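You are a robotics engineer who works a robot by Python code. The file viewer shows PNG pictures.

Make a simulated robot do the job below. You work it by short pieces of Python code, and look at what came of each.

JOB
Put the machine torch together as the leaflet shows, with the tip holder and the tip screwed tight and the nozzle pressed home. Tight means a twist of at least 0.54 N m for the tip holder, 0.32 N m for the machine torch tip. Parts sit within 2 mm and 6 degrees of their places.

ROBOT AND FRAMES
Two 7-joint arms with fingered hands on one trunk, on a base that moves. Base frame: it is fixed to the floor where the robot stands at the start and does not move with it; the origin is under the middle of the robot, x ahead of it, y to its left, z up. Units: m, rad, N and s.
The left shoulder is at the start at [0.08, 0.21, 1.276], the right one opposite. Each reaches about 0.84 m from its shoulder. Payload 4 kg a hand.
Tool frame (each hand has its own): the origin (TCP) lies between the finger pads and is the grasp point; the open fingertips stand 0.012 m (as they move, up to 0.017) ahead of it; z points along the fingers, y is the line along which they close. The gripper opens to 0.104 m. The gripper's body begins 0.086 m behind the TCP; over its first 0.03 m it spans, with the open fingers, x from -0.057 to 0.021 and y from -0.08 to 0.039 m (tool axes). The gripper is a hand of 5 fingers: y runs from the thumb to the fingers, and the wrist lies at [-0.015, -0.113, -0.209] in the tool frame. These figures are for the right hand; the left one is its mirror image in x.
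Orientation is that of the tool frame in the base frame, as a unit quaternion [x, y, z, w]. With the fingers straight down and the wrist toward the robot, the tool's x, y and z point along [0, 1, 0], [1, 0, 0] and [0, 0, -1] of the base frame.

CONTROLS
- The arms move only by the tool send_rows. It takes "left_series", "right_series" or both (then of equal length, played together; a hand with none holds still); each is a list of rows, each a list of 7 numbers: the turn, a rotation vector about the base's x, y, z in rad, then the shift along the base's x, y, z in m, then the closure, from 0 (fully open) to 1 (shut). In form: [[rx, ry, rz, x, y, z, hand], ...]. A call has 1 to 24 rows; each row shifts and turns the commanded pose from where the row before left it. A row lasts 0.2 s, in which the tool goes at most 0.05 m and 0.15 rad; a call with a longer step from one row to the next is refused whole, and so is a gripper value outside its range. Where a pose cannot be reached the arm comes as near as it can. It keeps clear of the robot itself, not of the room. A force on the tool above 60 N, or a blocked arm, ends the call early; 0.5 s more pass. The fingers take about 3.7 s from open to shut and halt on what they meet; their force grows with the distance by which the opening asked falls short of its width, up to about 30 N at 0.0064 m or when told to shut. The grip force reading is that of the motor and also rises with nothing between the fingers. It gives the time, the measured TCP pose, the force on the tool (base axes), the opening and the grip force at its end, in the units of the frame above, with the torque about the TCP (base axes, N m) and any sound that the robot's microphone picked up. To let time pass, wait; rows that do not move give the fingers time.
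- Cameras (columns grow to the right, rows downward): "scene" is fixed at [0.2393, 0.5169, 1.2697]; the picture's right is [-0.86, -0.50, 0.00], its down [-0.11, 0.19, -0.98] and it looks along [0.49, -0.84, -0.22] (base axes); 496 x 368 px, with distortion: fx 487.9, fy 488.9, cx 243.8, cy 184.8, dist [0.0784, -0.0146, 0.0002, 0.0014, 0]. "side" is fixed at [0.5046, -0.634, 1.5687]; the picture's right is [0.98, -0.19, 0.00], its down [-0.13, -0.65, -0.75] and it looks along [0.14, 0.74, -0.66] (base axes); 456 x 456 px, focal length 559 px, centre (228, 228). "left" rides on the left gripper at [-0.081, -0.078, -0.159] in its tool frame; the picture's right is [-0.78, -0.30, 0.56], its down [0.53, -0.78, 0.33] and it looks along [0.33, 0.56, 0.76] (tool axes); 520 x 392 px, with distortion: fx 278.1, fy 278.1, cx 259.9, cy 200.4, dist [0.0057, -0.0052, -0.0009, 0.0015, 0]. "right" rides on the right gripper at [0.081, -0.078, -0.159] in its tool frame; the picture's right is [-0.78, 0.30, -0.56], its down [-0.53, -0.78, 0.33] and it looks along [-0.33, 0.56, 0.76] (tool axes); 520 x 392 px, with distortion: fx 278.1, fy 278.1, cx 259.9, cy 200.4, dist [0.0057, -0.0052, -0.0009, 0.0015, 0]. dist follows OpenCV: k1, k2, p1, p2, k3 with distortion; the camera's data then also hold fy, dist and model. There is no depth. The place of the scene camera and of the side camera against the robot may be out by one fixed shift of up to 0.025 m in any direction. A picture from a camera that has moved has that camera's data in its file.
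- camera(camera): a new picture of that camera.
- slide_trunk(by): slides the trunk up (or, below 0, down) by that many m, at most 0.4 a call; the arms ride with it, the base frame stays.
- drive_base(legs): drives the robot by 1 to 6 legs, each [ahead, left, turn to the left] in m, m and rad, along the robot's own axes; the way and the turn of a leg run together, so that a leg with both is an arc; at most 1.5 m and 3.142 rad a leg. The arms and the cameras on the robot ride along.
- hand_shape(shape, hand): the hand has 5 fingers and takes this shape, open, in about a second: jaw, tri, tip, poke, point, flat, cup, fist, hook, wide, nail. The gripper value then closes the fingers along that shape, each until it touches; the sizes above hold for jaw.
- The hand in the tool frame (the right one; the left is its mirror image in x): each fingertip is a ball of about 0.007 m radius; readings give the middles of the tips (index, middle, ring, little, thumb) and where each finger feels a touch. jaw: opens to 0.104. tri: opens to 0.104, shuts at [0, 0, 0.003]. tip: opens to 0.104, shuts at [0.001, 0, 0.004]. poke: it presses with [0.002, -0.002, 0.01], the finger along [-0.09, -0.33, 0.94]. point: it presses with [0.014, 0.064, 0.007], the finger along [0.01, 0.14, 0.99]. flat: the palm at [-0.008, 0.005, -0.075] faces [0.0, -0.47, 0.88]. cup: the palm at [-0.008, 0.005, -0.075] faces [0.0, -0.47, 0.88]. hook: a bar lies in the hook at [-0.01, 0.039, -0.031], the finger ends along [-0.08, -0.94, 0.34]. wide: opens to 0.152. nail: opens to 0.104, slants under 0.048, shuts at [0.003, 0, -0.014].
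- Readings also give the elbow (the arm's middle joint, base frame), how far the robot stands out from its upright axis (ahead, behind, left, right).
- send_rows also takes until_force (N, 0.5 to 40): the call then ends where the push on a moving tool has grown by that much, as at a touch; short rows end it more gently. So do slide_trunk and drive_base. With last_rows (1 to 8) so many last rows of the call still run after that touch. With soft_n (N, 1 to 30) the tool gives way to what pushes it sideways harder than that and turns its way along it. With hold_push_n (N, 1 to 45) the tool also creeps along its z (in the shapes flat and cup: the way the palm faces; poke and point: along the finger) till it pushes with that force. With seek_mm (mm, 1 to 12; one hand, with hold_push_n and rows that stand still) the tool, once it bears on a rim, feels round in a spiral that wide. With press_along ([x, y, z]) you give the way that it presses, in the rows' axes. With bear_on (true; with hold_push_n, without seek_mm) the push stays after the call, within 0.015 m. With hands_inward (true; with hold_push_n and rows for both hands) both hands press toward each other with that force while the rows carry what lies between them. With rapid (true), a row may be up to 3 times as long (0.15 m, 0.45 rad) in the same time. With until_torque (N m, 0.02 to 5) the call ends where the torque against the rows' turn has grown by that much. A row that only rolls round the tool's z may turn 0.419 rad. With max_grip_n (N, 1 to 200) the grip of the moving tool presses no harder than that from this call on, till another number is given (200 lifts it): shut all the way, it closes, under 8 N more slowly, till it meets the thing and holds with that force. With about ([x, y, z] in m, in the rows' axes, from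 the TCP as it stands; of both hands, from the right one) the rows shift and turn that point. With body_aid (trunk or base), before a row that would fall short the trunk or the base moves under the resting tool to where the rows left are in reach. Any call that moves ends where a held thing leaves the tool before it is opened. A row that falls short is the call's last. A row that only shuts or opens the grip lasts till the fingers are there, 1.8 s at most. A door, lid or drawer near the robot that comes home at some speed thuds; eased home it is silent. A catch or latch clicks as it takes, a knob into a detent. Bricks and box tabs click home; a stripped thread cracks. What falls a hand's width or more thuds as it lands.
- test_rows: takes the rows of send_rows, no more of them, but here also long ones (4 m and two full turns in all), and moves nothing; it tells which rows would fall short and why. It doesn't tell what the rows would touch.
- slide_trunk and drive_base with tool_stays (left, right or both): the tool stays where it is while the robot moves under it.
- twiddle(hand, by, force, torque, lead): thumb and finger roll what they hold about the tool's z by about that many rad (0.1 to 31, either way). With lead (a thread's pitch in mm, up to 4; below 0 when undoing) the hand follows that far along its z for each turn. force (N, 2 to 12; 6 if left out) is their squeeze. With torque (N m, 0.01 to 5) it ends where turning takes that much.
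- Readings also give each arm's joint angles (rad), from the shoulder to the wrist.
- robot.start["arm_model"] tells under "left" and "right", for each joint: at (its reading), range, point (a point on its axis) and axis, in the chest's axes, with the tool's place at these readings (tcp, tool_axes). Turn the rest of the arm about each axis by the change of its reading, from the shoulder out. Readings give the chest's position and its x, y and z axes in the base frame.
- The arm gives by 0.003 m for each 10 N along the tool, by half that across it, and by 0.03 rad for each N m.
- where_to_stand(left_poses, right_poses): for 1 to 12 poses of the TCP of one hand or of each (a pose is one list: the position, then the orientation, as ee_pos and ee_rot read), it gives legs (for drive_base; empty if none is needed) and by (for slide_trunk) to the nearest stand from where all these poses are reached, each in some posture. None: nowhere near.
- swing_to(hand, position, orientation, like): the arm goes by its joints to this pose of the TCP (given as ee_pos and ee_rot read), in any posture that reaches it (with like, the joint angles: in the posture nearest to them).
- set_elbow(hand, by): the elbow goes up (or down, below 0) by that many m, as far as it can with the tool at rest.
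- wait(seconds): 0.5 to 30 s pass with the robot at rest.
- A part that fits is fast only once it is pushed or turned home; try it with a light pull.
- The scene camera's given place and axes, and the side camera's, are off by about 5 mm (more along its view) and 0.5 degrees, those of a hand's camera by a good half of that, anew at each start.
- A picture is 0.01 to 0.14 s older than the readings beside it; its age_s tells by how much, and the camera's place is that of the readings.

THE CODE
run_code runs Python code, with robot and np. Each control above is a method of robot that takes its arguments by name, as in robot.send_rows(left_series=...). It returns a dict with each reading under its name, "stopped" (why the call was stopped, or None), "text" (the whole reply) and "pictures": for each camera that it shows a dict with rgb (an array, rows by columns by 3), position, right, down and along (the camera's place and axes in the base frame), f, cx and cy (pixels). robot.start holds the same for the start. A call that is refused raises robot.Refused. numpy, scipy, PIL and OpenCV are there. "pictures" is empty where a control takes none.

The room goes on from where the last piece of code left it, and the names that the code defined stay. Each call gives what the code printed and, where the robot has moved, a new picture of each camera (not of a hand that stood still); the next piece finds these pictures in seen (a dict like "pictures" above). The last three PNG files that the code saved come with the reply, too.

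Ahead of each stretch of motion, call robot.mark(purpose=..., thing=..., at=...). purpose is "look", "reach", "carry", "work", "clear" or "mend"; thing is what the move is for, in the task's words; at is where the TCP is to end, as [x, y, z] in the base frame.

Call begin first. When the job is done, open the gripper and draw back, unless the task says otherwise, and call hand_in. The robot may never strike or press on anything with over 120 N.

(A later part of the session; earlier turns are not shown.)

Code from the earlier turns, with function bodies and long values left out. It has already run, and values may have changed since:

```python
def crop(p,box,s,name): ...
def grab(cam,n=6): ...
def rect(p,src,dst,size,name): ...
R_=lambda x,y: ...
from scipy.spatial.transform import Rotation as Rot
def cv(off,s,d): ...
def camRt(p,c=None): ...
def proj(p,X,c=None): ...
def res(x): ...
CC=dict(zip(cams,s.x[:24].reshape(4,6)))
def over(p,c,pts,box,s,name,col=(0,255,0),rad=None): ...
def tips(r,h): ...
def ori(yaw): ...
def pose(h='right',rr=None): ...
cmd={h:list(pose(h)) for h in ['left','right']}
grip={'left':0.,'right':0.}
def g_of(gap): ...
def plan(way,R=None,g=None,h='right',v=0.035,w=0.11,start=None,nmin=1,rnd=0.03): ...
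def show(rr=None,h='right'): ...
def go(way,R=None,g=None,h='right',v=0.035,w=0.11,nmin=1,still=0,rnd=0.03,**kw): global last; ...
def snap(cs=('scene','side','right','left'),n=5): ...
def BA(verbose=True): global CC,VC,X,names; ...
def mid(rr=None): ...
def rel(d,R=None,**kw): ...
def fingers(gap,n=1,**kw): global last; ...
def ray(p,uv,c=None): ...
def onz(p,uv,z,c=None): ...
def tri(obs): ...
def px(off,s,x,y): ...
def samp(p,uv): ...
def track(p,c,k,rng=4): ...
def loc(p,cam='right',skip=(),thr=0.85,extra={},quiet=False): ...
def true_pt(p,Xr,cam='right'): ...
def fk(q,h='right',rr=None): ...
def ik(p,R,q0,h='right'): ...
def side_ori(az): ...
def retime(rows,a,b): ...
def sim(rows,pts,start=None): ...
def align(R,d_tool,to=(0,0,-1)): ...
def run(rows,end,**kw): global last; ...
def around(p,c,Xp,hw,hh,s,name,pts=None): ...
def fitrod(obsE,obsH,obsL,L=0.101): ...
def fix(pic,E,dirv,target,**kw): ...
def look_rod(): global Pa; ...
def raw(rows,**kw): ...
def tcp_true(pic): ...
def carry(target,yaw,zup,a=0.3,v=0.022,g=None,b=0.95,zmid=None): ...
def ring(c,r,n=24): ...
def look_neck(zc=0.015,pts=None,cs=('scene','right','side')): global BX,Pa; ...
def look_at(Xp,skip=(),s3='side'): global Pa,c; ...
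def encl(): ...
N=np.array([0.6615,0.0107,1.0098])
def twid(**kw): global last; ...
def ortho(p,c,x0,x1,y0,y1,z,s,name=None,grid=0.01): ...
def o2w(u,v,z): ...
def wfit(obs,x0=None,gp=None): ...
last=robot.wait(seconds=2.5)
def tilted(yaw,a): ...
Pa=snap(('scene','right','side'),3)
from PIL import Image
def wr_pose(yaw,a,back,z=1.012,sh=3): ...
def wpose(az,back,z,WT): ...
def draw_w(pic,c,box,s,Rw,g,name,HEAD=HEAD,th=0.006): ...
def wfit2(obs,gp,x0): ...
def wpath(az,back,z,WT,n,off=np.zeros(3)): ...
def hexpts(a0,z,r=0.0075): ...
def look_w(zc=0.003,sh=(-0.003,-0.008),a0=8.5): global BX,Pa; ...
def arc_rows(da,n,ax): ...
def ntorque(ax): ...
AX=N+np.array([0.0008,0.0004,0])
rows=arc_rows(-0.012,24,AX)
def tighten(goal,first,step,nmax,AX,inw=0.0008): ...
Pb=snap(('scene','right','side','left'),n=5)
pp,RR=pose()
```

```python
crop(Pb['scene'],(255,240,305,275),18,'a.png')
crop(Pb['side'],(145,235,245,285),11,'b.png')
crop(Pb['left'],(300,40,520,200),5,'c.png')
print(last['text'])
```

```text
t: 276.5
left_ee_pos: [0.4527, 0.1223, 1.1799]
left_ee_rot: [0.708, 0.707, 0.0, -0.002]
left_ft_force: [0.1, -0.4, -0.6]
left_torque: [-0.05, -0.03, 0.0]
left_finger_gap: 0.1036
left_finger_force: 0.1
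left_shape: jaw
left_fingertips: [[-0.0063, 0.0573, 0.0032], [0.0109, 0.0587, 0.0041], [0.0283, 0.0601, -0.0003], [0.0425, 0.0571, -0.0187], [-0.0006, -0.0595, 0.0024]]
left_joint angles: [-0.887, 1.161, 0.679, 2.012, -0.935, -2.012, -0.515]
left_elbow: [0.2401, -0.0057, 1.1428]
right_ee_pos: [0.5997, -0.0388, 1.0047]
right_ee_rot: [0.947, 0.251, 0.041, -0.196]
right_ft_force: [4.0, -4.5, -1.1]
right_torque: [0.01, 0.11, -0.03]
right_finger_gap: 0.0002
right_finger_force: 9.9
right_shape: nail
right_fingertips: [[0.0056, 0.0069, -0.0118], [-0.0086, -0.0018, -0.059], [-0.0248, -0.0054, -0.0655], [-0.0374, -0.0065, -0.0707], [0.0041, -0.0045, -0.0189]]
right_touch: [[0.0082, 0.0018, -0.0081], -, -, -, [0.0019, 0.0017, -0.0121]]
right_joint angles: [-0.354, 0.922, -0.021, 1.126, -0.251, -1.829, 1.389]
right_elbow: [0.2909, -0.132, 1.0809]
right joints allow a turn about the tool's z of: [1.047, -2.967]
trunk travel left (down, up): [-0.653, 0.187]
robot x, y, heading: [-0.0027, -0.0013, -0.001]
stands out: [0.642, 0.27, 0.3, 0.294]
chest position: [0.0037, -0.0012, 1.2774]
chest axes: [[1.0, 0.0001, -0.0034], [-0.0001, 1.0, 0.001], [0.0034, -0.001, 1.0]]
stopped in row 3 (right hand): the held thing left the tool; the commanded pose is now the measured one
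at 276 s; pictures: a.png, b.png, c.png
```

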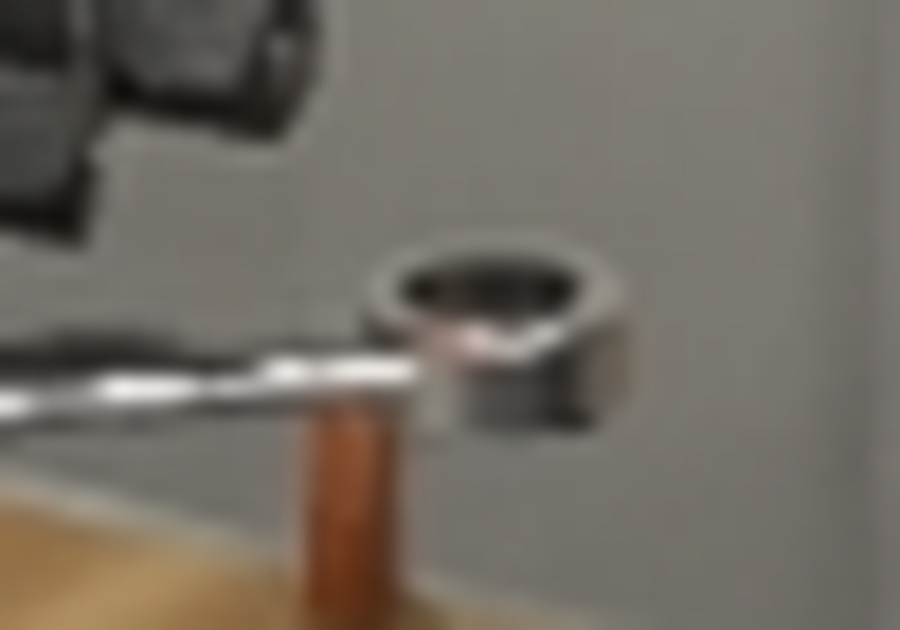

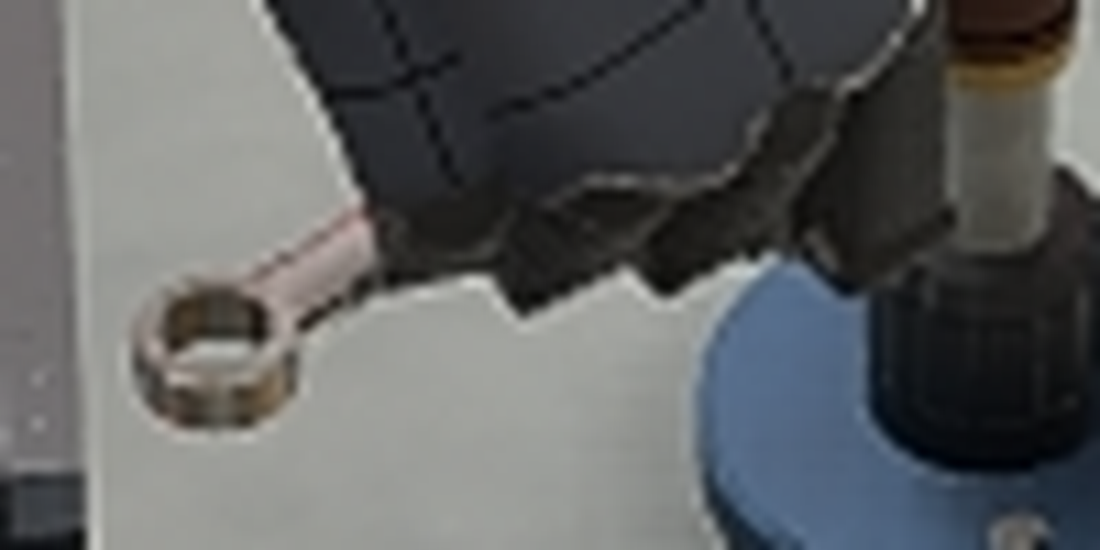

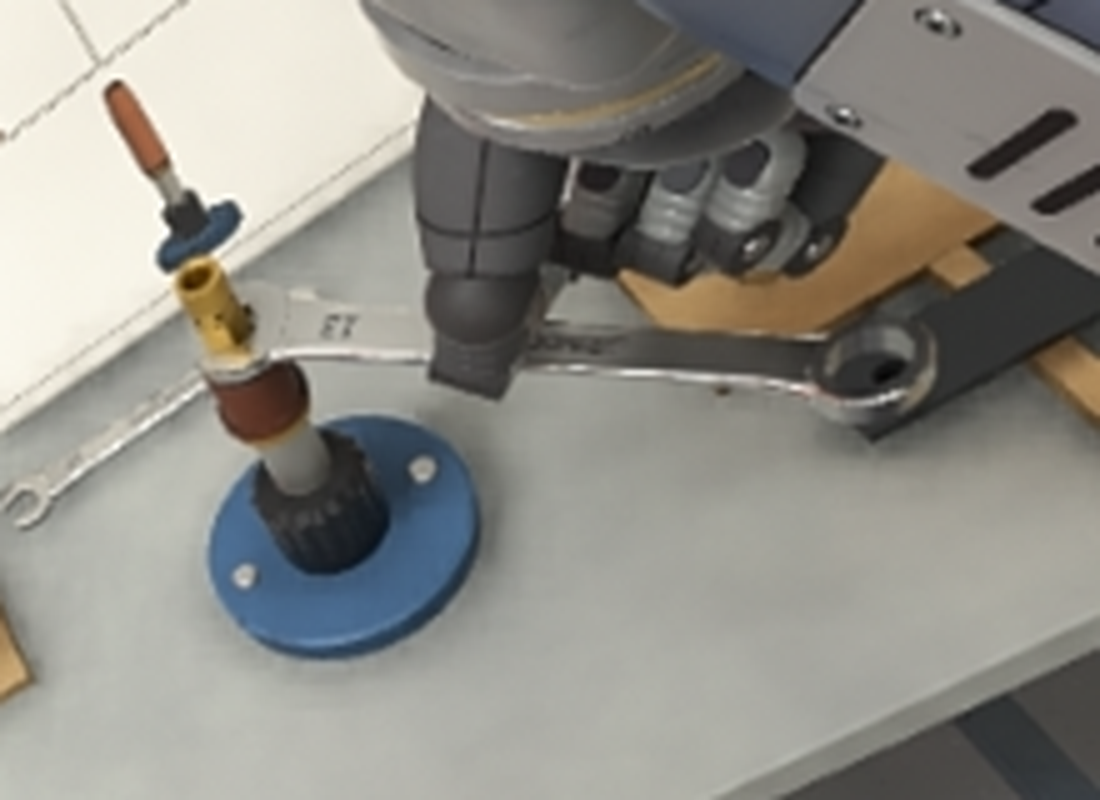

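```python
Rg,res=tri([(Pb['scene'],px((255,240),18,490,290),CC['scene']),(Pb['side'],px((145,235),11,215,330),CC['side']),(Pb['left'],px((300,40),5,875,362),CC['left'])]); print('ring top',Rg,res)
print('holder top',tri([(Pb['scene'],px((140,239),15,526,197),CC['scene']),(Pb['left'],px((331,52),9,72,392),CC['left'])]))
print('ring finger',tri([(Pb['scene'],px((186,234),13,955,252),CC['scene']),(Pb['left'],px((331,52),9,940,405),CC['left'])]))
print('little finger',tri([(Pb['scene'],px((186,234),13,1100,177),CC['scene']),(Pb['left'],px((331,52),9,1075,388),CC['left'])]))
print('13 text',tri([(Pb['right'],(194.5,228.5),Pa['right']['c']),(Pb['left'],px((331,52),9,332,478),CC['left'])]))
u=(N-Rg); u[2]=0; L=np.linalg.norm(u); u/=L; azs=np.degrees(np.arctan2(u[1],u[0])); print(L,azs)
print('right wrist',pp+RR.apply([-0.015,-0.113,-0.209]),'cam',pp+RR.apply([0.081,-0.078,-0.159]))
cmd['left']=list(pose('left'))
def lori(phi,up):
    z=np.array([np.cos(np.radians(phi)),np.sin(np.radians(phi)),0]); y=np.array([0,0,up*1.]); return Rot.from_matrix(np.c_[np.cross(y,z),y,z])
for up in (-1,1):
  for phi in (azs-90,azs-70,azs-50):
    R=lori(phi,up); T=Rg+u*0.018-[0,0,0.008]; z=R.apply([0,0,1])
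    rows,end=plan([T-z*0.07,T],R,h='left',v=0.04,w=0.14)
    print(up,phi,len(rows),robot.test_rows(left_series=rows)['text'][:420])
```

```text
ring top [ 0.5407 -0.0828  1.0227] [ 1.2   0.44 -0.39  0.34 -0.93 -0.84]
holder top (array([0.6622, 0.0099, 1.0367]), array([ 0.12,  0.11, -0.12, -0.1 ]))
ring finger (array([ 0.5758, -0.0674,  1.0281]), array([-2.76, -1.53,  1.76,  1.64]))
little finger (array([ 0.5617, -0.0747,  1.037 ]), array([-2.82, -1.48,  1.66,  1.58]))
13 text (array([ 0.6351, -0.0118,  1.0171]), array([ 0.26, -0.11, -0.49,  0.27]))
0.15277215248314108 37.746095429380816
right wrist [ 0.5354 -0.0375  1.2339] cam [ 0.6352 -0.0017  1.1926]
-1 -52.253904570619184 24 every row is in reach
left fingertips at the last pose, as now bent (base frame): [[0.56, -0.069, 0.956], [0.547, -0.08, 0.955], [0.531, -0.088, 0.954], [0.508, -0.082, 0.958], [0.555, -0.072, 1.073]]
-1 -32.253904570619184 24 every row is in reach
left fingertips at the last pose, as now bent (base frame): [[0.559, -0.067, 0.957], [0.551, -0.082, 0.956], [0.538, -0.094, 0.955], [0.514, -0.097, 0.958], [0.555, -0.071, 1.074]]
-1 -12.253904570619184 24 left hand would fall short: row 22, 23, 24 (row 22: the arm would meet the other arm; short by 0.006 m and 0.052 rad; the last pose is in reach with the trunk moved by 0.05 m; with body_aid the robot looks for a place from which the rows are in reach)
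left fingertips at the last pose, as now bent (base frame): [[0.558, -0.065, 0.957], [0.555, -0.082, 0.956], [0.548, -0.098, 0.955], [0.526, -0.109, 0.958], [0.556, -0.
1 -52.253904570619184 17 every row is in reach
left fingertips at the last pose, as now bent (base frame): [[0.551, -0.077, 1.073], [0.565, -0.067, 1.074], [0.576, -0.053, 1.075], [0.576, -0.029, 1.072], [0.555, -0.072, 0.956]]
1 -32.253904570619184 16 every row is in reach
left fingertips at the last pose, as now bent (base frame): [[0.553, -0.077, 1.073], [0.563, -0.063, 1.074], [0.569, -0.047, 1.075], [0.561, -0.024, 1.072], [0.555, -0.072, 0.956]]
1 -12.253904570619184 15 every row is in reach
left fingertips at the last pose, as now bent (base frame): [[0.555, -0.077, 1.073], [0.56, -0.061, 1.074], [0.559, -0.043, 1.075], [0.544, -0.024, 1.072], [0.556, -0.071, 0.956]]
at 276 s; pictures: scene, side
```

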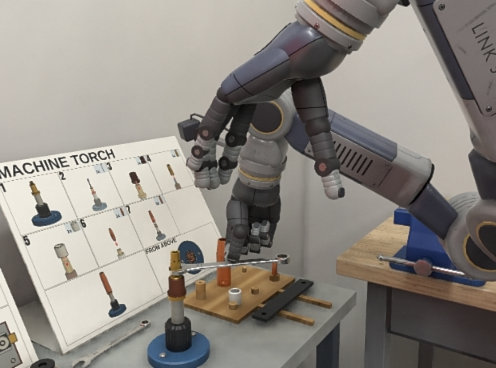

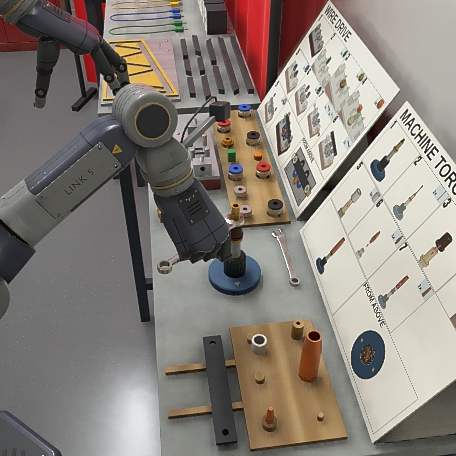

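```python
RL=lori(azs-90,-1); zL=RL.apply([0,0,1]); TL=np.r_[Rg[:2],1.0165]+u*0.003-zL*0.003
rows,end=plan([[0.45,0.075,1.07],TL-zL*0.075,TL],RL,g=g_of(0.032),h='left',v=0.04,w=0.16,nmin=22,rnd=0.05)
rows=np.array(rows); n=len(rows); rv=rows[:,:3].sum(0)
wgt=np.r_[0.4,0.8,np.ones(15),0.7,0.3,np.zeros(n-19)]; rows[:,:3]=wgt[:,None]/wgt.sum()*rv; print(n,np.linalg.norm(rows[:,:3],axis=1).max(),rows[0,6])
hp=np.array([[-0.006,0.06,0.004],[0.043,0.058,-0.018],[0,-0.06,0.002],[0,-0.024,0.003],[-0.081,-0.078,-0.159],[0.015,-0.113,-0.209],[-0.01,-0.06,-0.09],[-0.01,0.04,-0.07]])
S=sim(rows,hp,start=cmd['left'])
def segd(Pn,a,b):
    a,b=np.array(a),np.array(b); t=np.clip(((Pn-a)@(b-a))/((b-a)@(b-a)),0,1); return np.linalg.norm(Pn-(a+t[...,None]*(b-a)),axis=-1)
wr=pp+RR.apply([-0.015,-0.113,-0.209])
for nm,a,b in (('forearm',last['right_elbow'],wr),('palm',wr,pp+RR.apply([-0.015,0,-0.08])),('thumb',pp+RR.apply([0.005,-0.06,-0.1]),pp+RR.apply([0.003,-0.028,-0.02]))):
    D=segd(S,a,b); print(nm,D.min(0).round(3),D.argmin(0))
print(S[::3,0]); print(S[:,:,2].min(0))
rowsL=rows.tolist(); endL=end
print(robot.test_rows(left_series=rowsL)['text'])
q=np.array(last['left_joint angles']); p_,R_=cmd['left']
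for i,r_ in enumerate(rowsL):
    R_=Rot.from_rotvec(r_[:3])*R_; p_=p_+r_[3:6]; q,e=ik(p_,R_,q,'left')
    if i%2: print(i,q.round(2),round(e,3),fk(q,'left')[2][3].round(2))
```

```text
22 0.14594215158599727 0.6923076923076923
forearm [0.168 0.206 0.11  0.145 0.171 0.163 0.132 0.157] [ 0 17 12 12  7 21 21  0]
palm [0.126 0.15  0.044 0.057 0.171 0.203 0.111 0.142] [21 21 21 21  7 21 21 21]
thumb [0.101 0.137 0.065 0.07  0.143 0.205 0.091 0.101] [19 21 19 19 21 21 21 21]
[[ 0.5126  0.1158  1.1686]
 [ 0.5098  0.117   1.1309]
 [ 0.5018  0.1091  1.0778]
 [ 0.4986  0.0816  1.0246]
 [ 0.5048  0.036   0.986 ]
 [ 0.5154 -0.0152  0.9618]
 [ 0.5325 -0.0576  0.9565]
 [ 0.5484 -0.0781  0.9565]]
[0.9565 0.9566 1.0765 1.0405 1.0945 1.1295 1.0765 0.9765]
every row is in reach
left fingertips at the last pose, as now bent (base frame): [[0.546, -0.076, 0.959], [0.534, -0.087, 0.958], [0.518, -0.094, 0.957], [0.494, -0.089, 0.96], [0.541, -0.079, 1.076]]
1 [-0.9   1.17  0.75  1.98 -0.93 -2.   -0.37] 0.0 [ 0.24 -0.01  1.15]
3 [-0.92  1.18  0.89  1.97 -0.92 -1.99 -0.16] 0.0 [ 0.23 -0.02  1.15]
5 [-0.96  1.18  1.05  1.98 -0.88 -1.97  0.05] 0.0 [ 0.22 -0.02  1.15]
7 [-1.02  1.18  1.23  1.98 -0.8  -1.91  0.26] 0.0 [ 0.21 -0.03  1.16]
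9 [-1.08  1.21  1.42  1.97 -0.72 -1.82  0.47] 0.0 [ 0.2  -0.04  1.17]
11 [-1.13  1.25  1.6   1.93 -0.64 -1.71  0.69] 0.0 [ 0.18 -0.06  1.18]
13 [-1.17  1.31  1.76  1.88 -0.55 -1.58  0.88] 0.0 [ 0.18 -0.06  1.2 ]
15 [-1.19  1.38  1.91  1.83 -0.46 -1.45  1.06] 0.0 [ 0.17 -0.07  1.23]
17 [-1.2   1.44  2.02  1.77 -0.39 -1.32  1.21] 0.0 [ 0.17 -0.07  1.25]
19 [-1.2   1.46  2.03  1.7  -0.39 -1.25  1.26] 0.0 [ 0.17 -0.07  1.25]
21 [-1.19  1.46  2.02  1.65 -0.4  -1.21  1.29] 0.0 [ 0.17 -0.07  1.25]
at 276 s; pictures: scene, side
```

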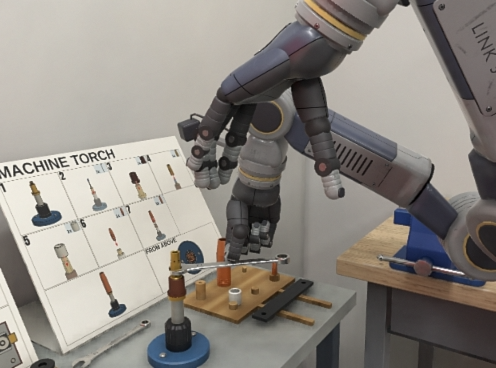

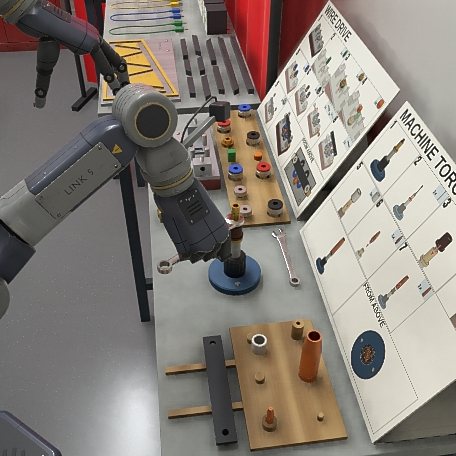

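```python
def runL(rows,end,**kw):
    global last
    last=robot.send_rows(left_series=rows,**kw); grip['left']=rows[-1][6]
    cmd['left']=end if not last['stopped'] else list(pose('left')); show(h='left'); print(' R: F',last['right_ft_force'],last['right_ee_pos']); return last
robot.mark(purpose='mend',thing='13 mm wrench',at=TL.tolist())
runL(rowsL,endL,max_grip_n=20)
Pb=snap(('scene','right','side','left'),n=4)
around(Pb['scene'],CC['scene'],TL+u*0.03,60,40,9,'a.png')
around(Pb['side'],CC['side'],TL,40,35,12,'b.png')
around(Pb['left'],CC['left'],TL+u*0.03,90,70,6,'c.png')
print(tips(last,'left'))
```

```text
t 282.1 pos [ 0.5378 -0.0773  1.016 ] rpy [ 34.14  89.59 162.12] F [-0.2, 0.0, 0.1] T [0.03, 0.02, 0.03] gap 0.0313 gf 0.0 stop None
  idx [-0.0062, 0.0233, 0.0039] th [0.0004, -0.0237, 0.0025] q [-1.117, 1.625, 2.185, 1.682, -0.496, -1.136, 1.107]
   right_touch [[0.0028, 0.002, -0.0079], None, None, None, [0.001, 0.0011, -0.0122]]
   left joints allow a turn about the tool's z of [6.283, -2.094]
 R: F [4.4, -4.8, -0.3] [0.6008, -0.0381, 1.0051]
a.png (200, 222, 320, 302) 9
b.png (124, 230, 204, 300) 12
c.png (212, 155, 392, 295) 6
[[ 0.5449 -0.0765  0.9927]
 [ 0.5317 -0.0871  0.9923]
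 [ 0.5168 -0.0935  0.9919]
 [ 0.4965 -0.0946  0.9903]
 [ 0.5392 -0.0796  1.0397]]
at 282 s; pictures: scene, left, side, a.png, b.png, c.png
```

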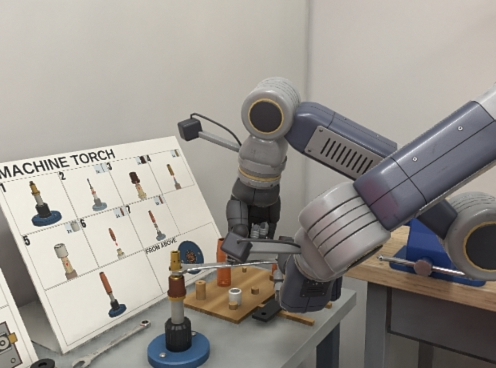

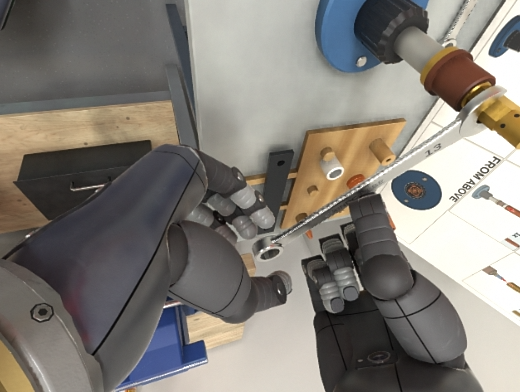

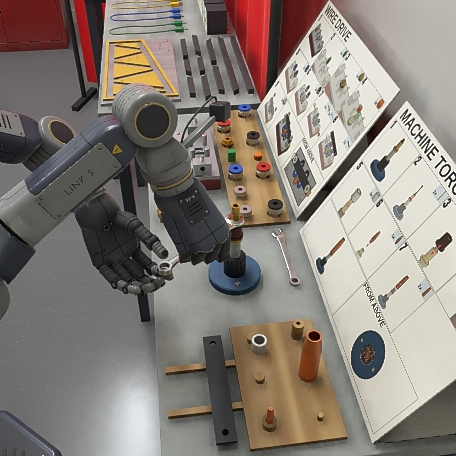

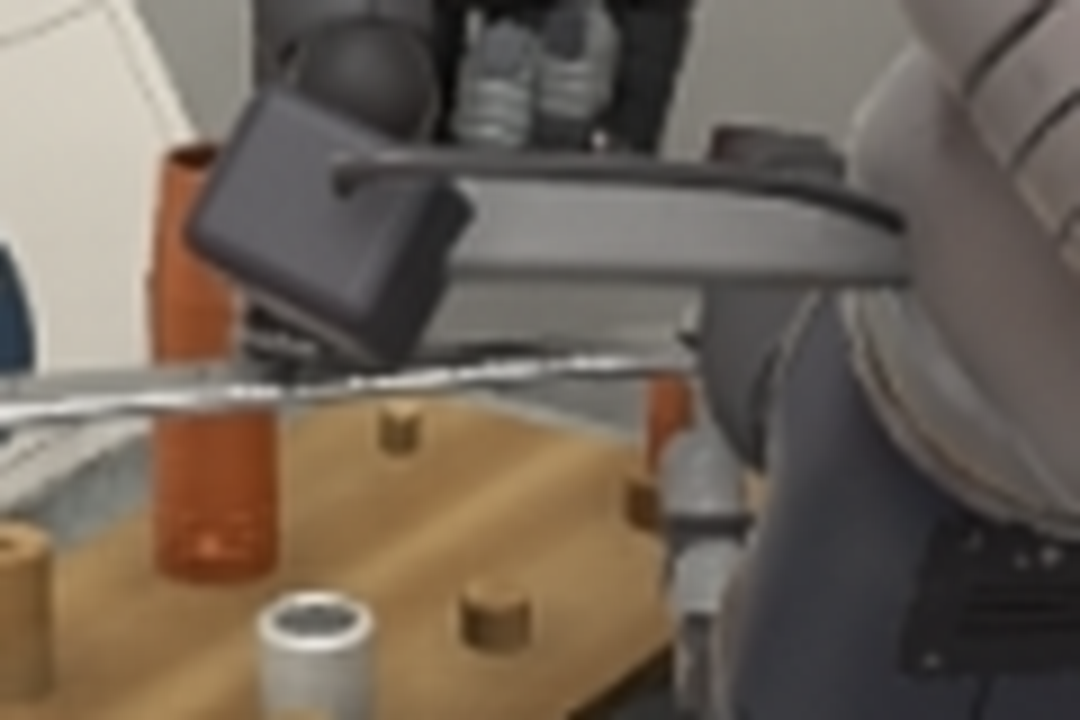

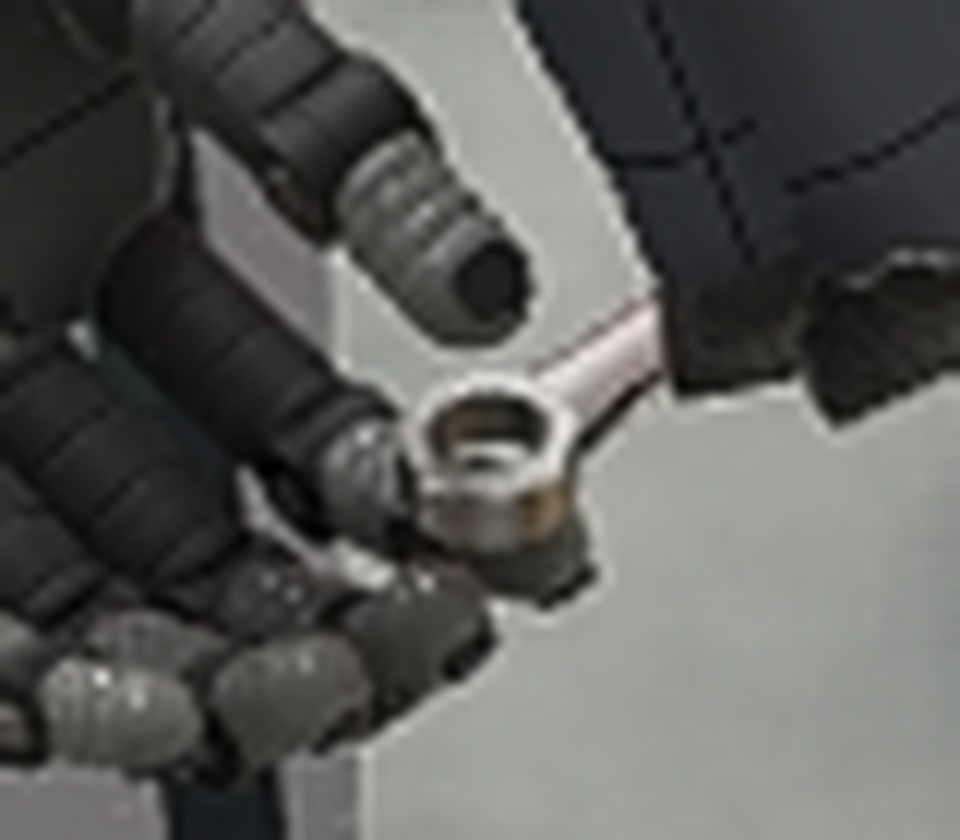

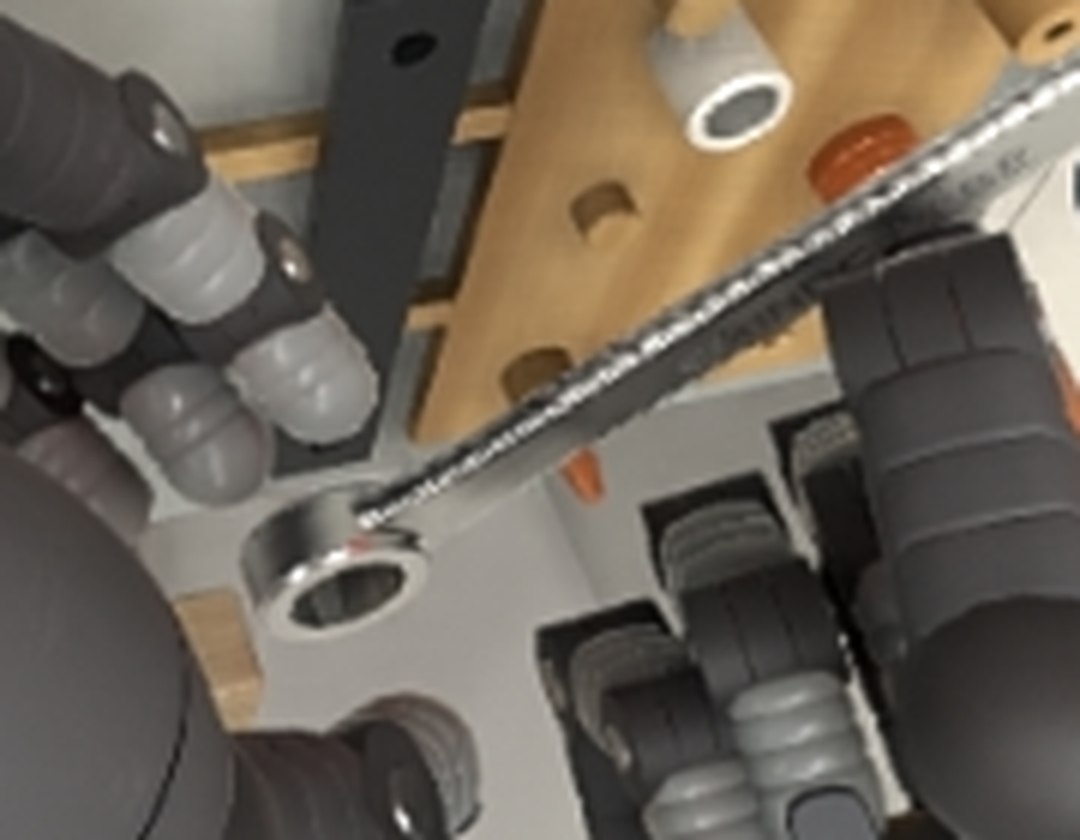

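```python
def t2(a,b): return tri([(Pb['side'],px((124,230),12,*a),CC['side']),(Pb['left'],px((212,155),6,*b),CC['left'])])
r_,e=t2((487,432),(347,595)); print('ring',r_,e)
tp=tips(last,'left')
for nm,a,b,k in (('thumb',(470,290),(410,757),4),('idx',(537,550),(320,385),0),('mid',(432,622),(220,450),1)):
    x,e=t2(a,b); print(nm,x,e,'reading',tp[k],'rel ring: along',(x-r_)@u,'far',(x-r_)@zL,'up',(x-r_)[2])
```

```text
ring [ 0.542  -0.0819  1.0206] [ 0.56 -0.2  -0.29  0.05]
thumb [ 0.5421 -0.0797  1.0416] [ 0.8  -0.31 -0.4   0.06] reading [ 0.5392 -0.0796  1.0397] rel ring: along 0.0014651862792538458 far -0.0016951006934622331 up 0.020972273546548514
idx [ 0.5466 -0.0771  0.995 ] [ 0.46 -0.17 -0.25  0.04] reading [ 0.5449 -0.0765  0.9927] rel ring: along 0.006522094565466698 far -0.0010304669998203702 up -0.02558494286796209
mid [ 0.5336 -0.0867  0.9953] [ 0.85 -0.24 -0.47  0.08] reading [ 0.5317 -0.0871  0.9923] rel ring: along -0.009587574393766712 far -0.0013773787434971038 up -0.025348764813897806
at 282 s; pictures: none, as the robot has not moved
```

```python
dL=u*0.0015+zL*0.0013+[0,0,-0.001]
rows=[list(map(float,np.r_[0,0,0,dL/2,1.0]))]*2+[[0]*6+[1.0]]*4
runL(rows,[cmd['left'][0]+dL,cmd['left'][1]],max_grip_n=18)
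Pb=snap(('scene','right','side','left'),n=4)
around(Pb['side'],CC['side'],TL,40,35,12,'b.png')
Image.fromarray(Pb['left']['rgb']).crop((220,60,520,320)).resize((1200,1040),Image.LANCZOS).save('c.png')
print(last.get('right_mean force'),last.get('left_mean force'))
```

```text
t 283.8 pos [ 0.5407 -0.0794  1.0161] rpy [ 12.02  89.53 139.91] F [0.7, -1.3, 0.4] T [0.16, 0.08, 0.0] gap 0.0032 gf 18.4 stop None
  idx [-0.0073, 0.0075, 0.0047] th [0.0004, -0.007, 0.0022] q [-1.112, 1.621, 2.183, 1.669, -0.501, -1.131, 1.114]
   left_mean force [-0.02, -0.23, -0.02]
   left_touch [[-0.0073, 0.0034, 0.0037], [0.0108, 0.0028, 0.0034], None, None, [-0.0006, -0.0051, -0.0042]]
   right_mean force [3.92, -4.18, 1.22]
   right_touch [[0.0027, 0.0019, -0.0087], None, None, None, [0.0002, 0.0006, -0.0113]]
   left joints allow a turn about the tool's z of [6.283, -2.094]
 R: F [4.1, -3.7, 1.0] [0.601, -0.0389, 1.0055]
b.png (124, 230, 204, 300) 12
[3.92, -4.18, 1.22] [-0.02, -0.23, -0.02]
at 284 s; pictures: scene, left, side, b.png, c.png
```

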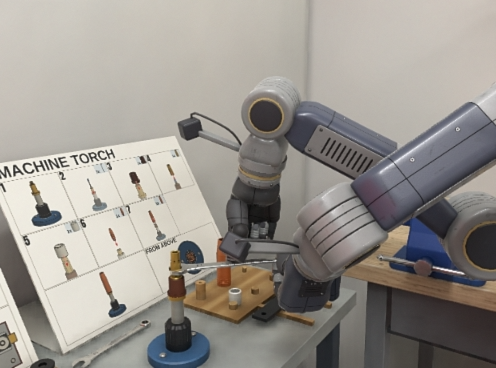

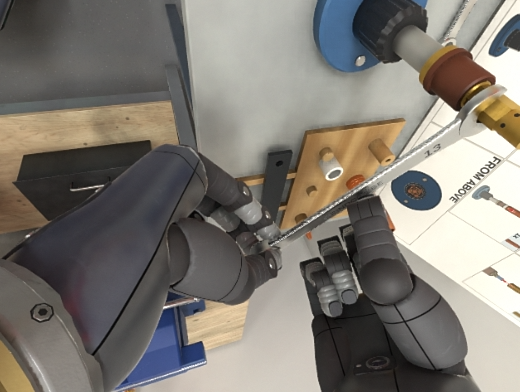

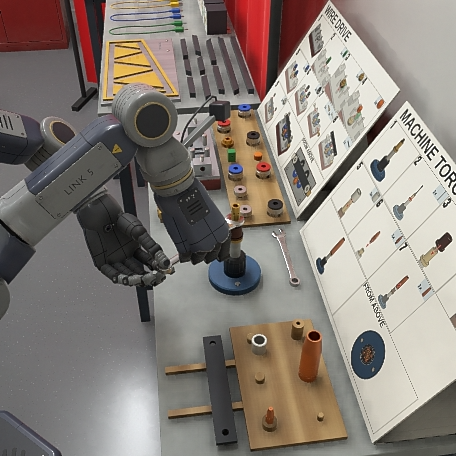

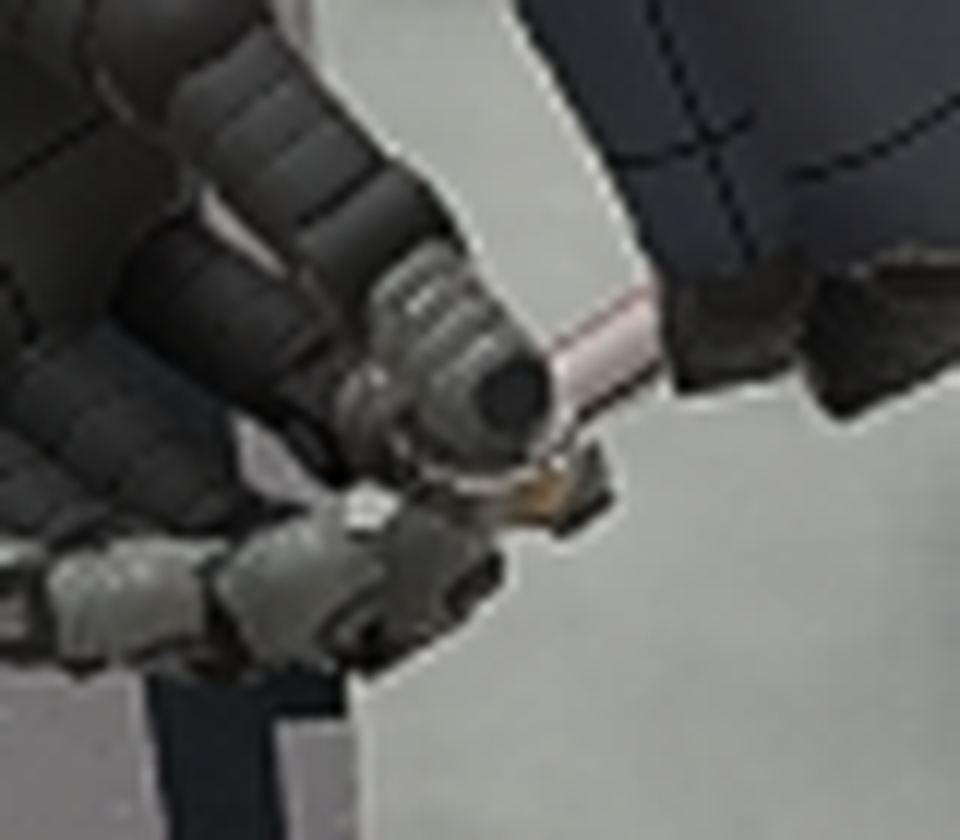

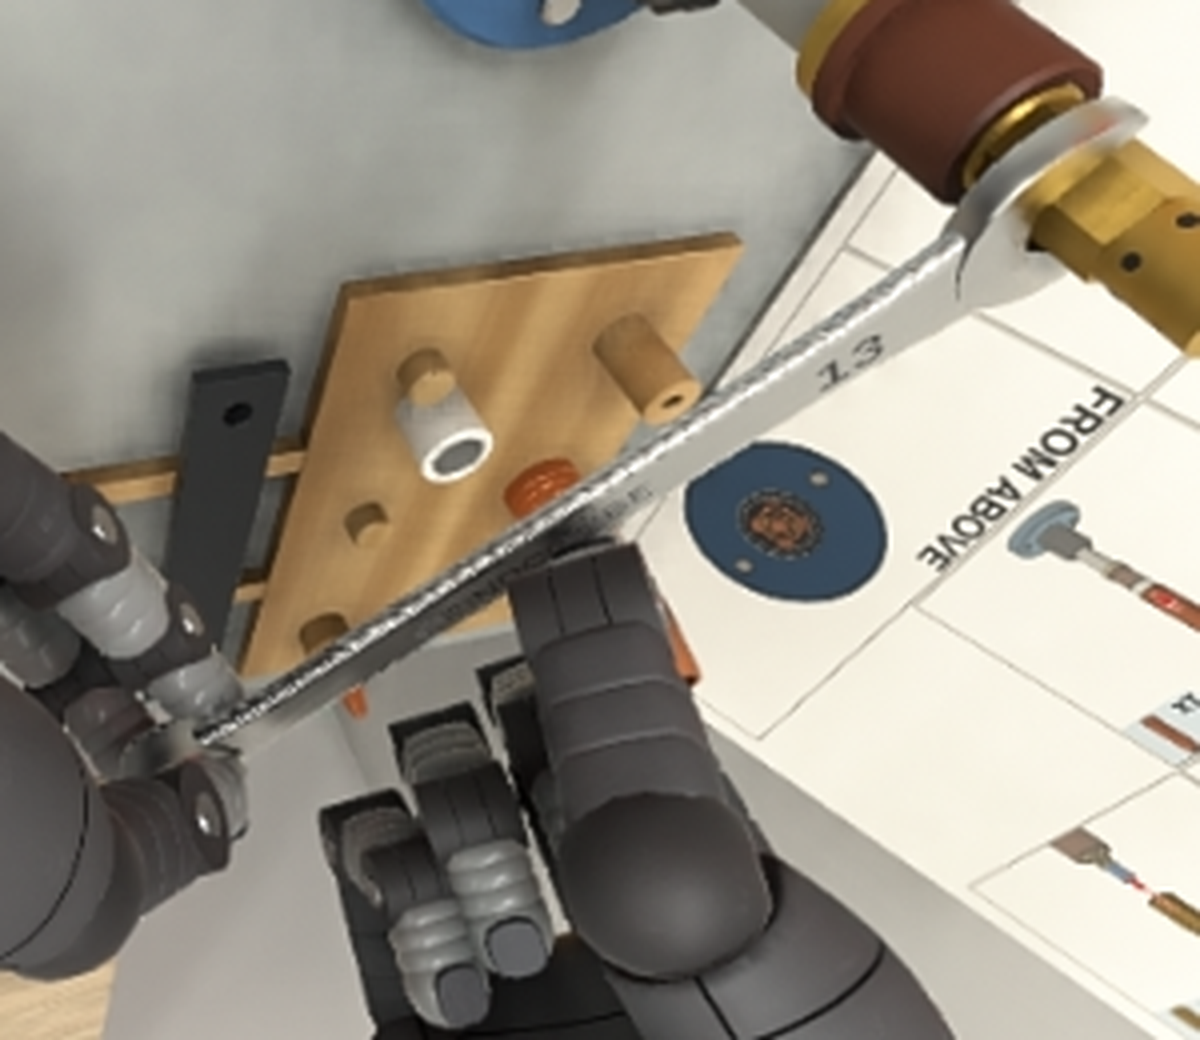

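```python
def arc_h(da,n,ax,h):
    p=cmd[h][0].copy(); R=cmd[h][1]; rows=[]
    for i in range(n):
        q=np.r_[ax[:2],p[2]]+Rot.from_rotvec([0,0,da]).apply(p-np.r_[ax[:2],p[2]]); rows.append(list(map(float,np.r_[0,0,da,q-p,grip[h]]))); p=q; R=Rot.from_rotvec([0,0,da])*R
    return rows,[p,R]
def tq2(ax=N):
    tot=0
    for h in ('left','right'):
        F=np.array(last.get(h+'_mean force',last[h+'_ft_force'])); t=np.cross(pose(h)[0]-ax,F)[2]; print('   ',h,'F',F,'tq %.3f'%t,'Tz',last[h+'_torque'][2]); tot+=t
    print('    total %.3f'%tot); return tot
robot.mark(purpose='work',thing='tip holder',at=arc_h(-0.008,9,N,'left')[1][0].tolist())
for i in range(4):
    rows,end=arc_h(-0.009,5 if i==0 else 2,N,'left')
    runL(rows+[[0]*6+[1.0]]*3,end,until_force=7); t_=tq2()
    tch=last.get('left_touch')
    if t_>0.63 or last['stopped'] or not tch or tch[4] is None: break
Pb=snap(('scene','right','side','left'),n=3)
around(Pb['side'],CC['side'],TL,40,35,12,'b.png')
around(Pb['right'],CC['right'],N,50,40,11,'a.png')
Image.fromarray(Pb['left']['rgb']).crop((220,60,520,320)).resize((1200,1040),Image.LANCZOS).save('c.png')
```

```text
t 285.5 pos [ 0.5392 -0.0739  1.0152] rpy [ 35.43  89.59 160.83] F [1.0, -3.3, 0.5] T [0.12, 0.05, 0.01] gap 0.0028 gf 18.0 stop None
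  idx [-0.0062, 0.0082, 0.0041] th [0.0009, -0.0081, 0.0017] q [-1.084, 1.609, 2.171, 1.667, -0.524, -1.194, 1.091]
   left_mean force [1.3, -3.89, -0.22]
   left_touch [[-0.0064, 0.004, 0.0041], [0.0122, 0.0023, 0.0036], None, None, [-0.0001, -0.0053, -0.0032]]
   right_mean force [0.6, -1.67, 1.41]
   right_touch [[0.0014, 0.0013, -0.0091], None, None, None, [0.0002, -0.0003, -0.0111]]
   left joints allow a turn about the tool's z of [1.396, -2.094]
 R: F [1.0, -1.2, 1.7] [0.5994, -0.0372, 1.0053]
    left F [ 1.3  -3.89 -0.22] tq 0.586 Tz 0.01
    right F [ 0.6  -1.67  1.41] tq 0.132 Tz 0.03
    total 0.718
b.png (124, 230, 204, 300) 12
a.png (92, 169, 192, 249) 11
at 286 s; pictures: scene, left, side, b.png, a.png, c.png
```

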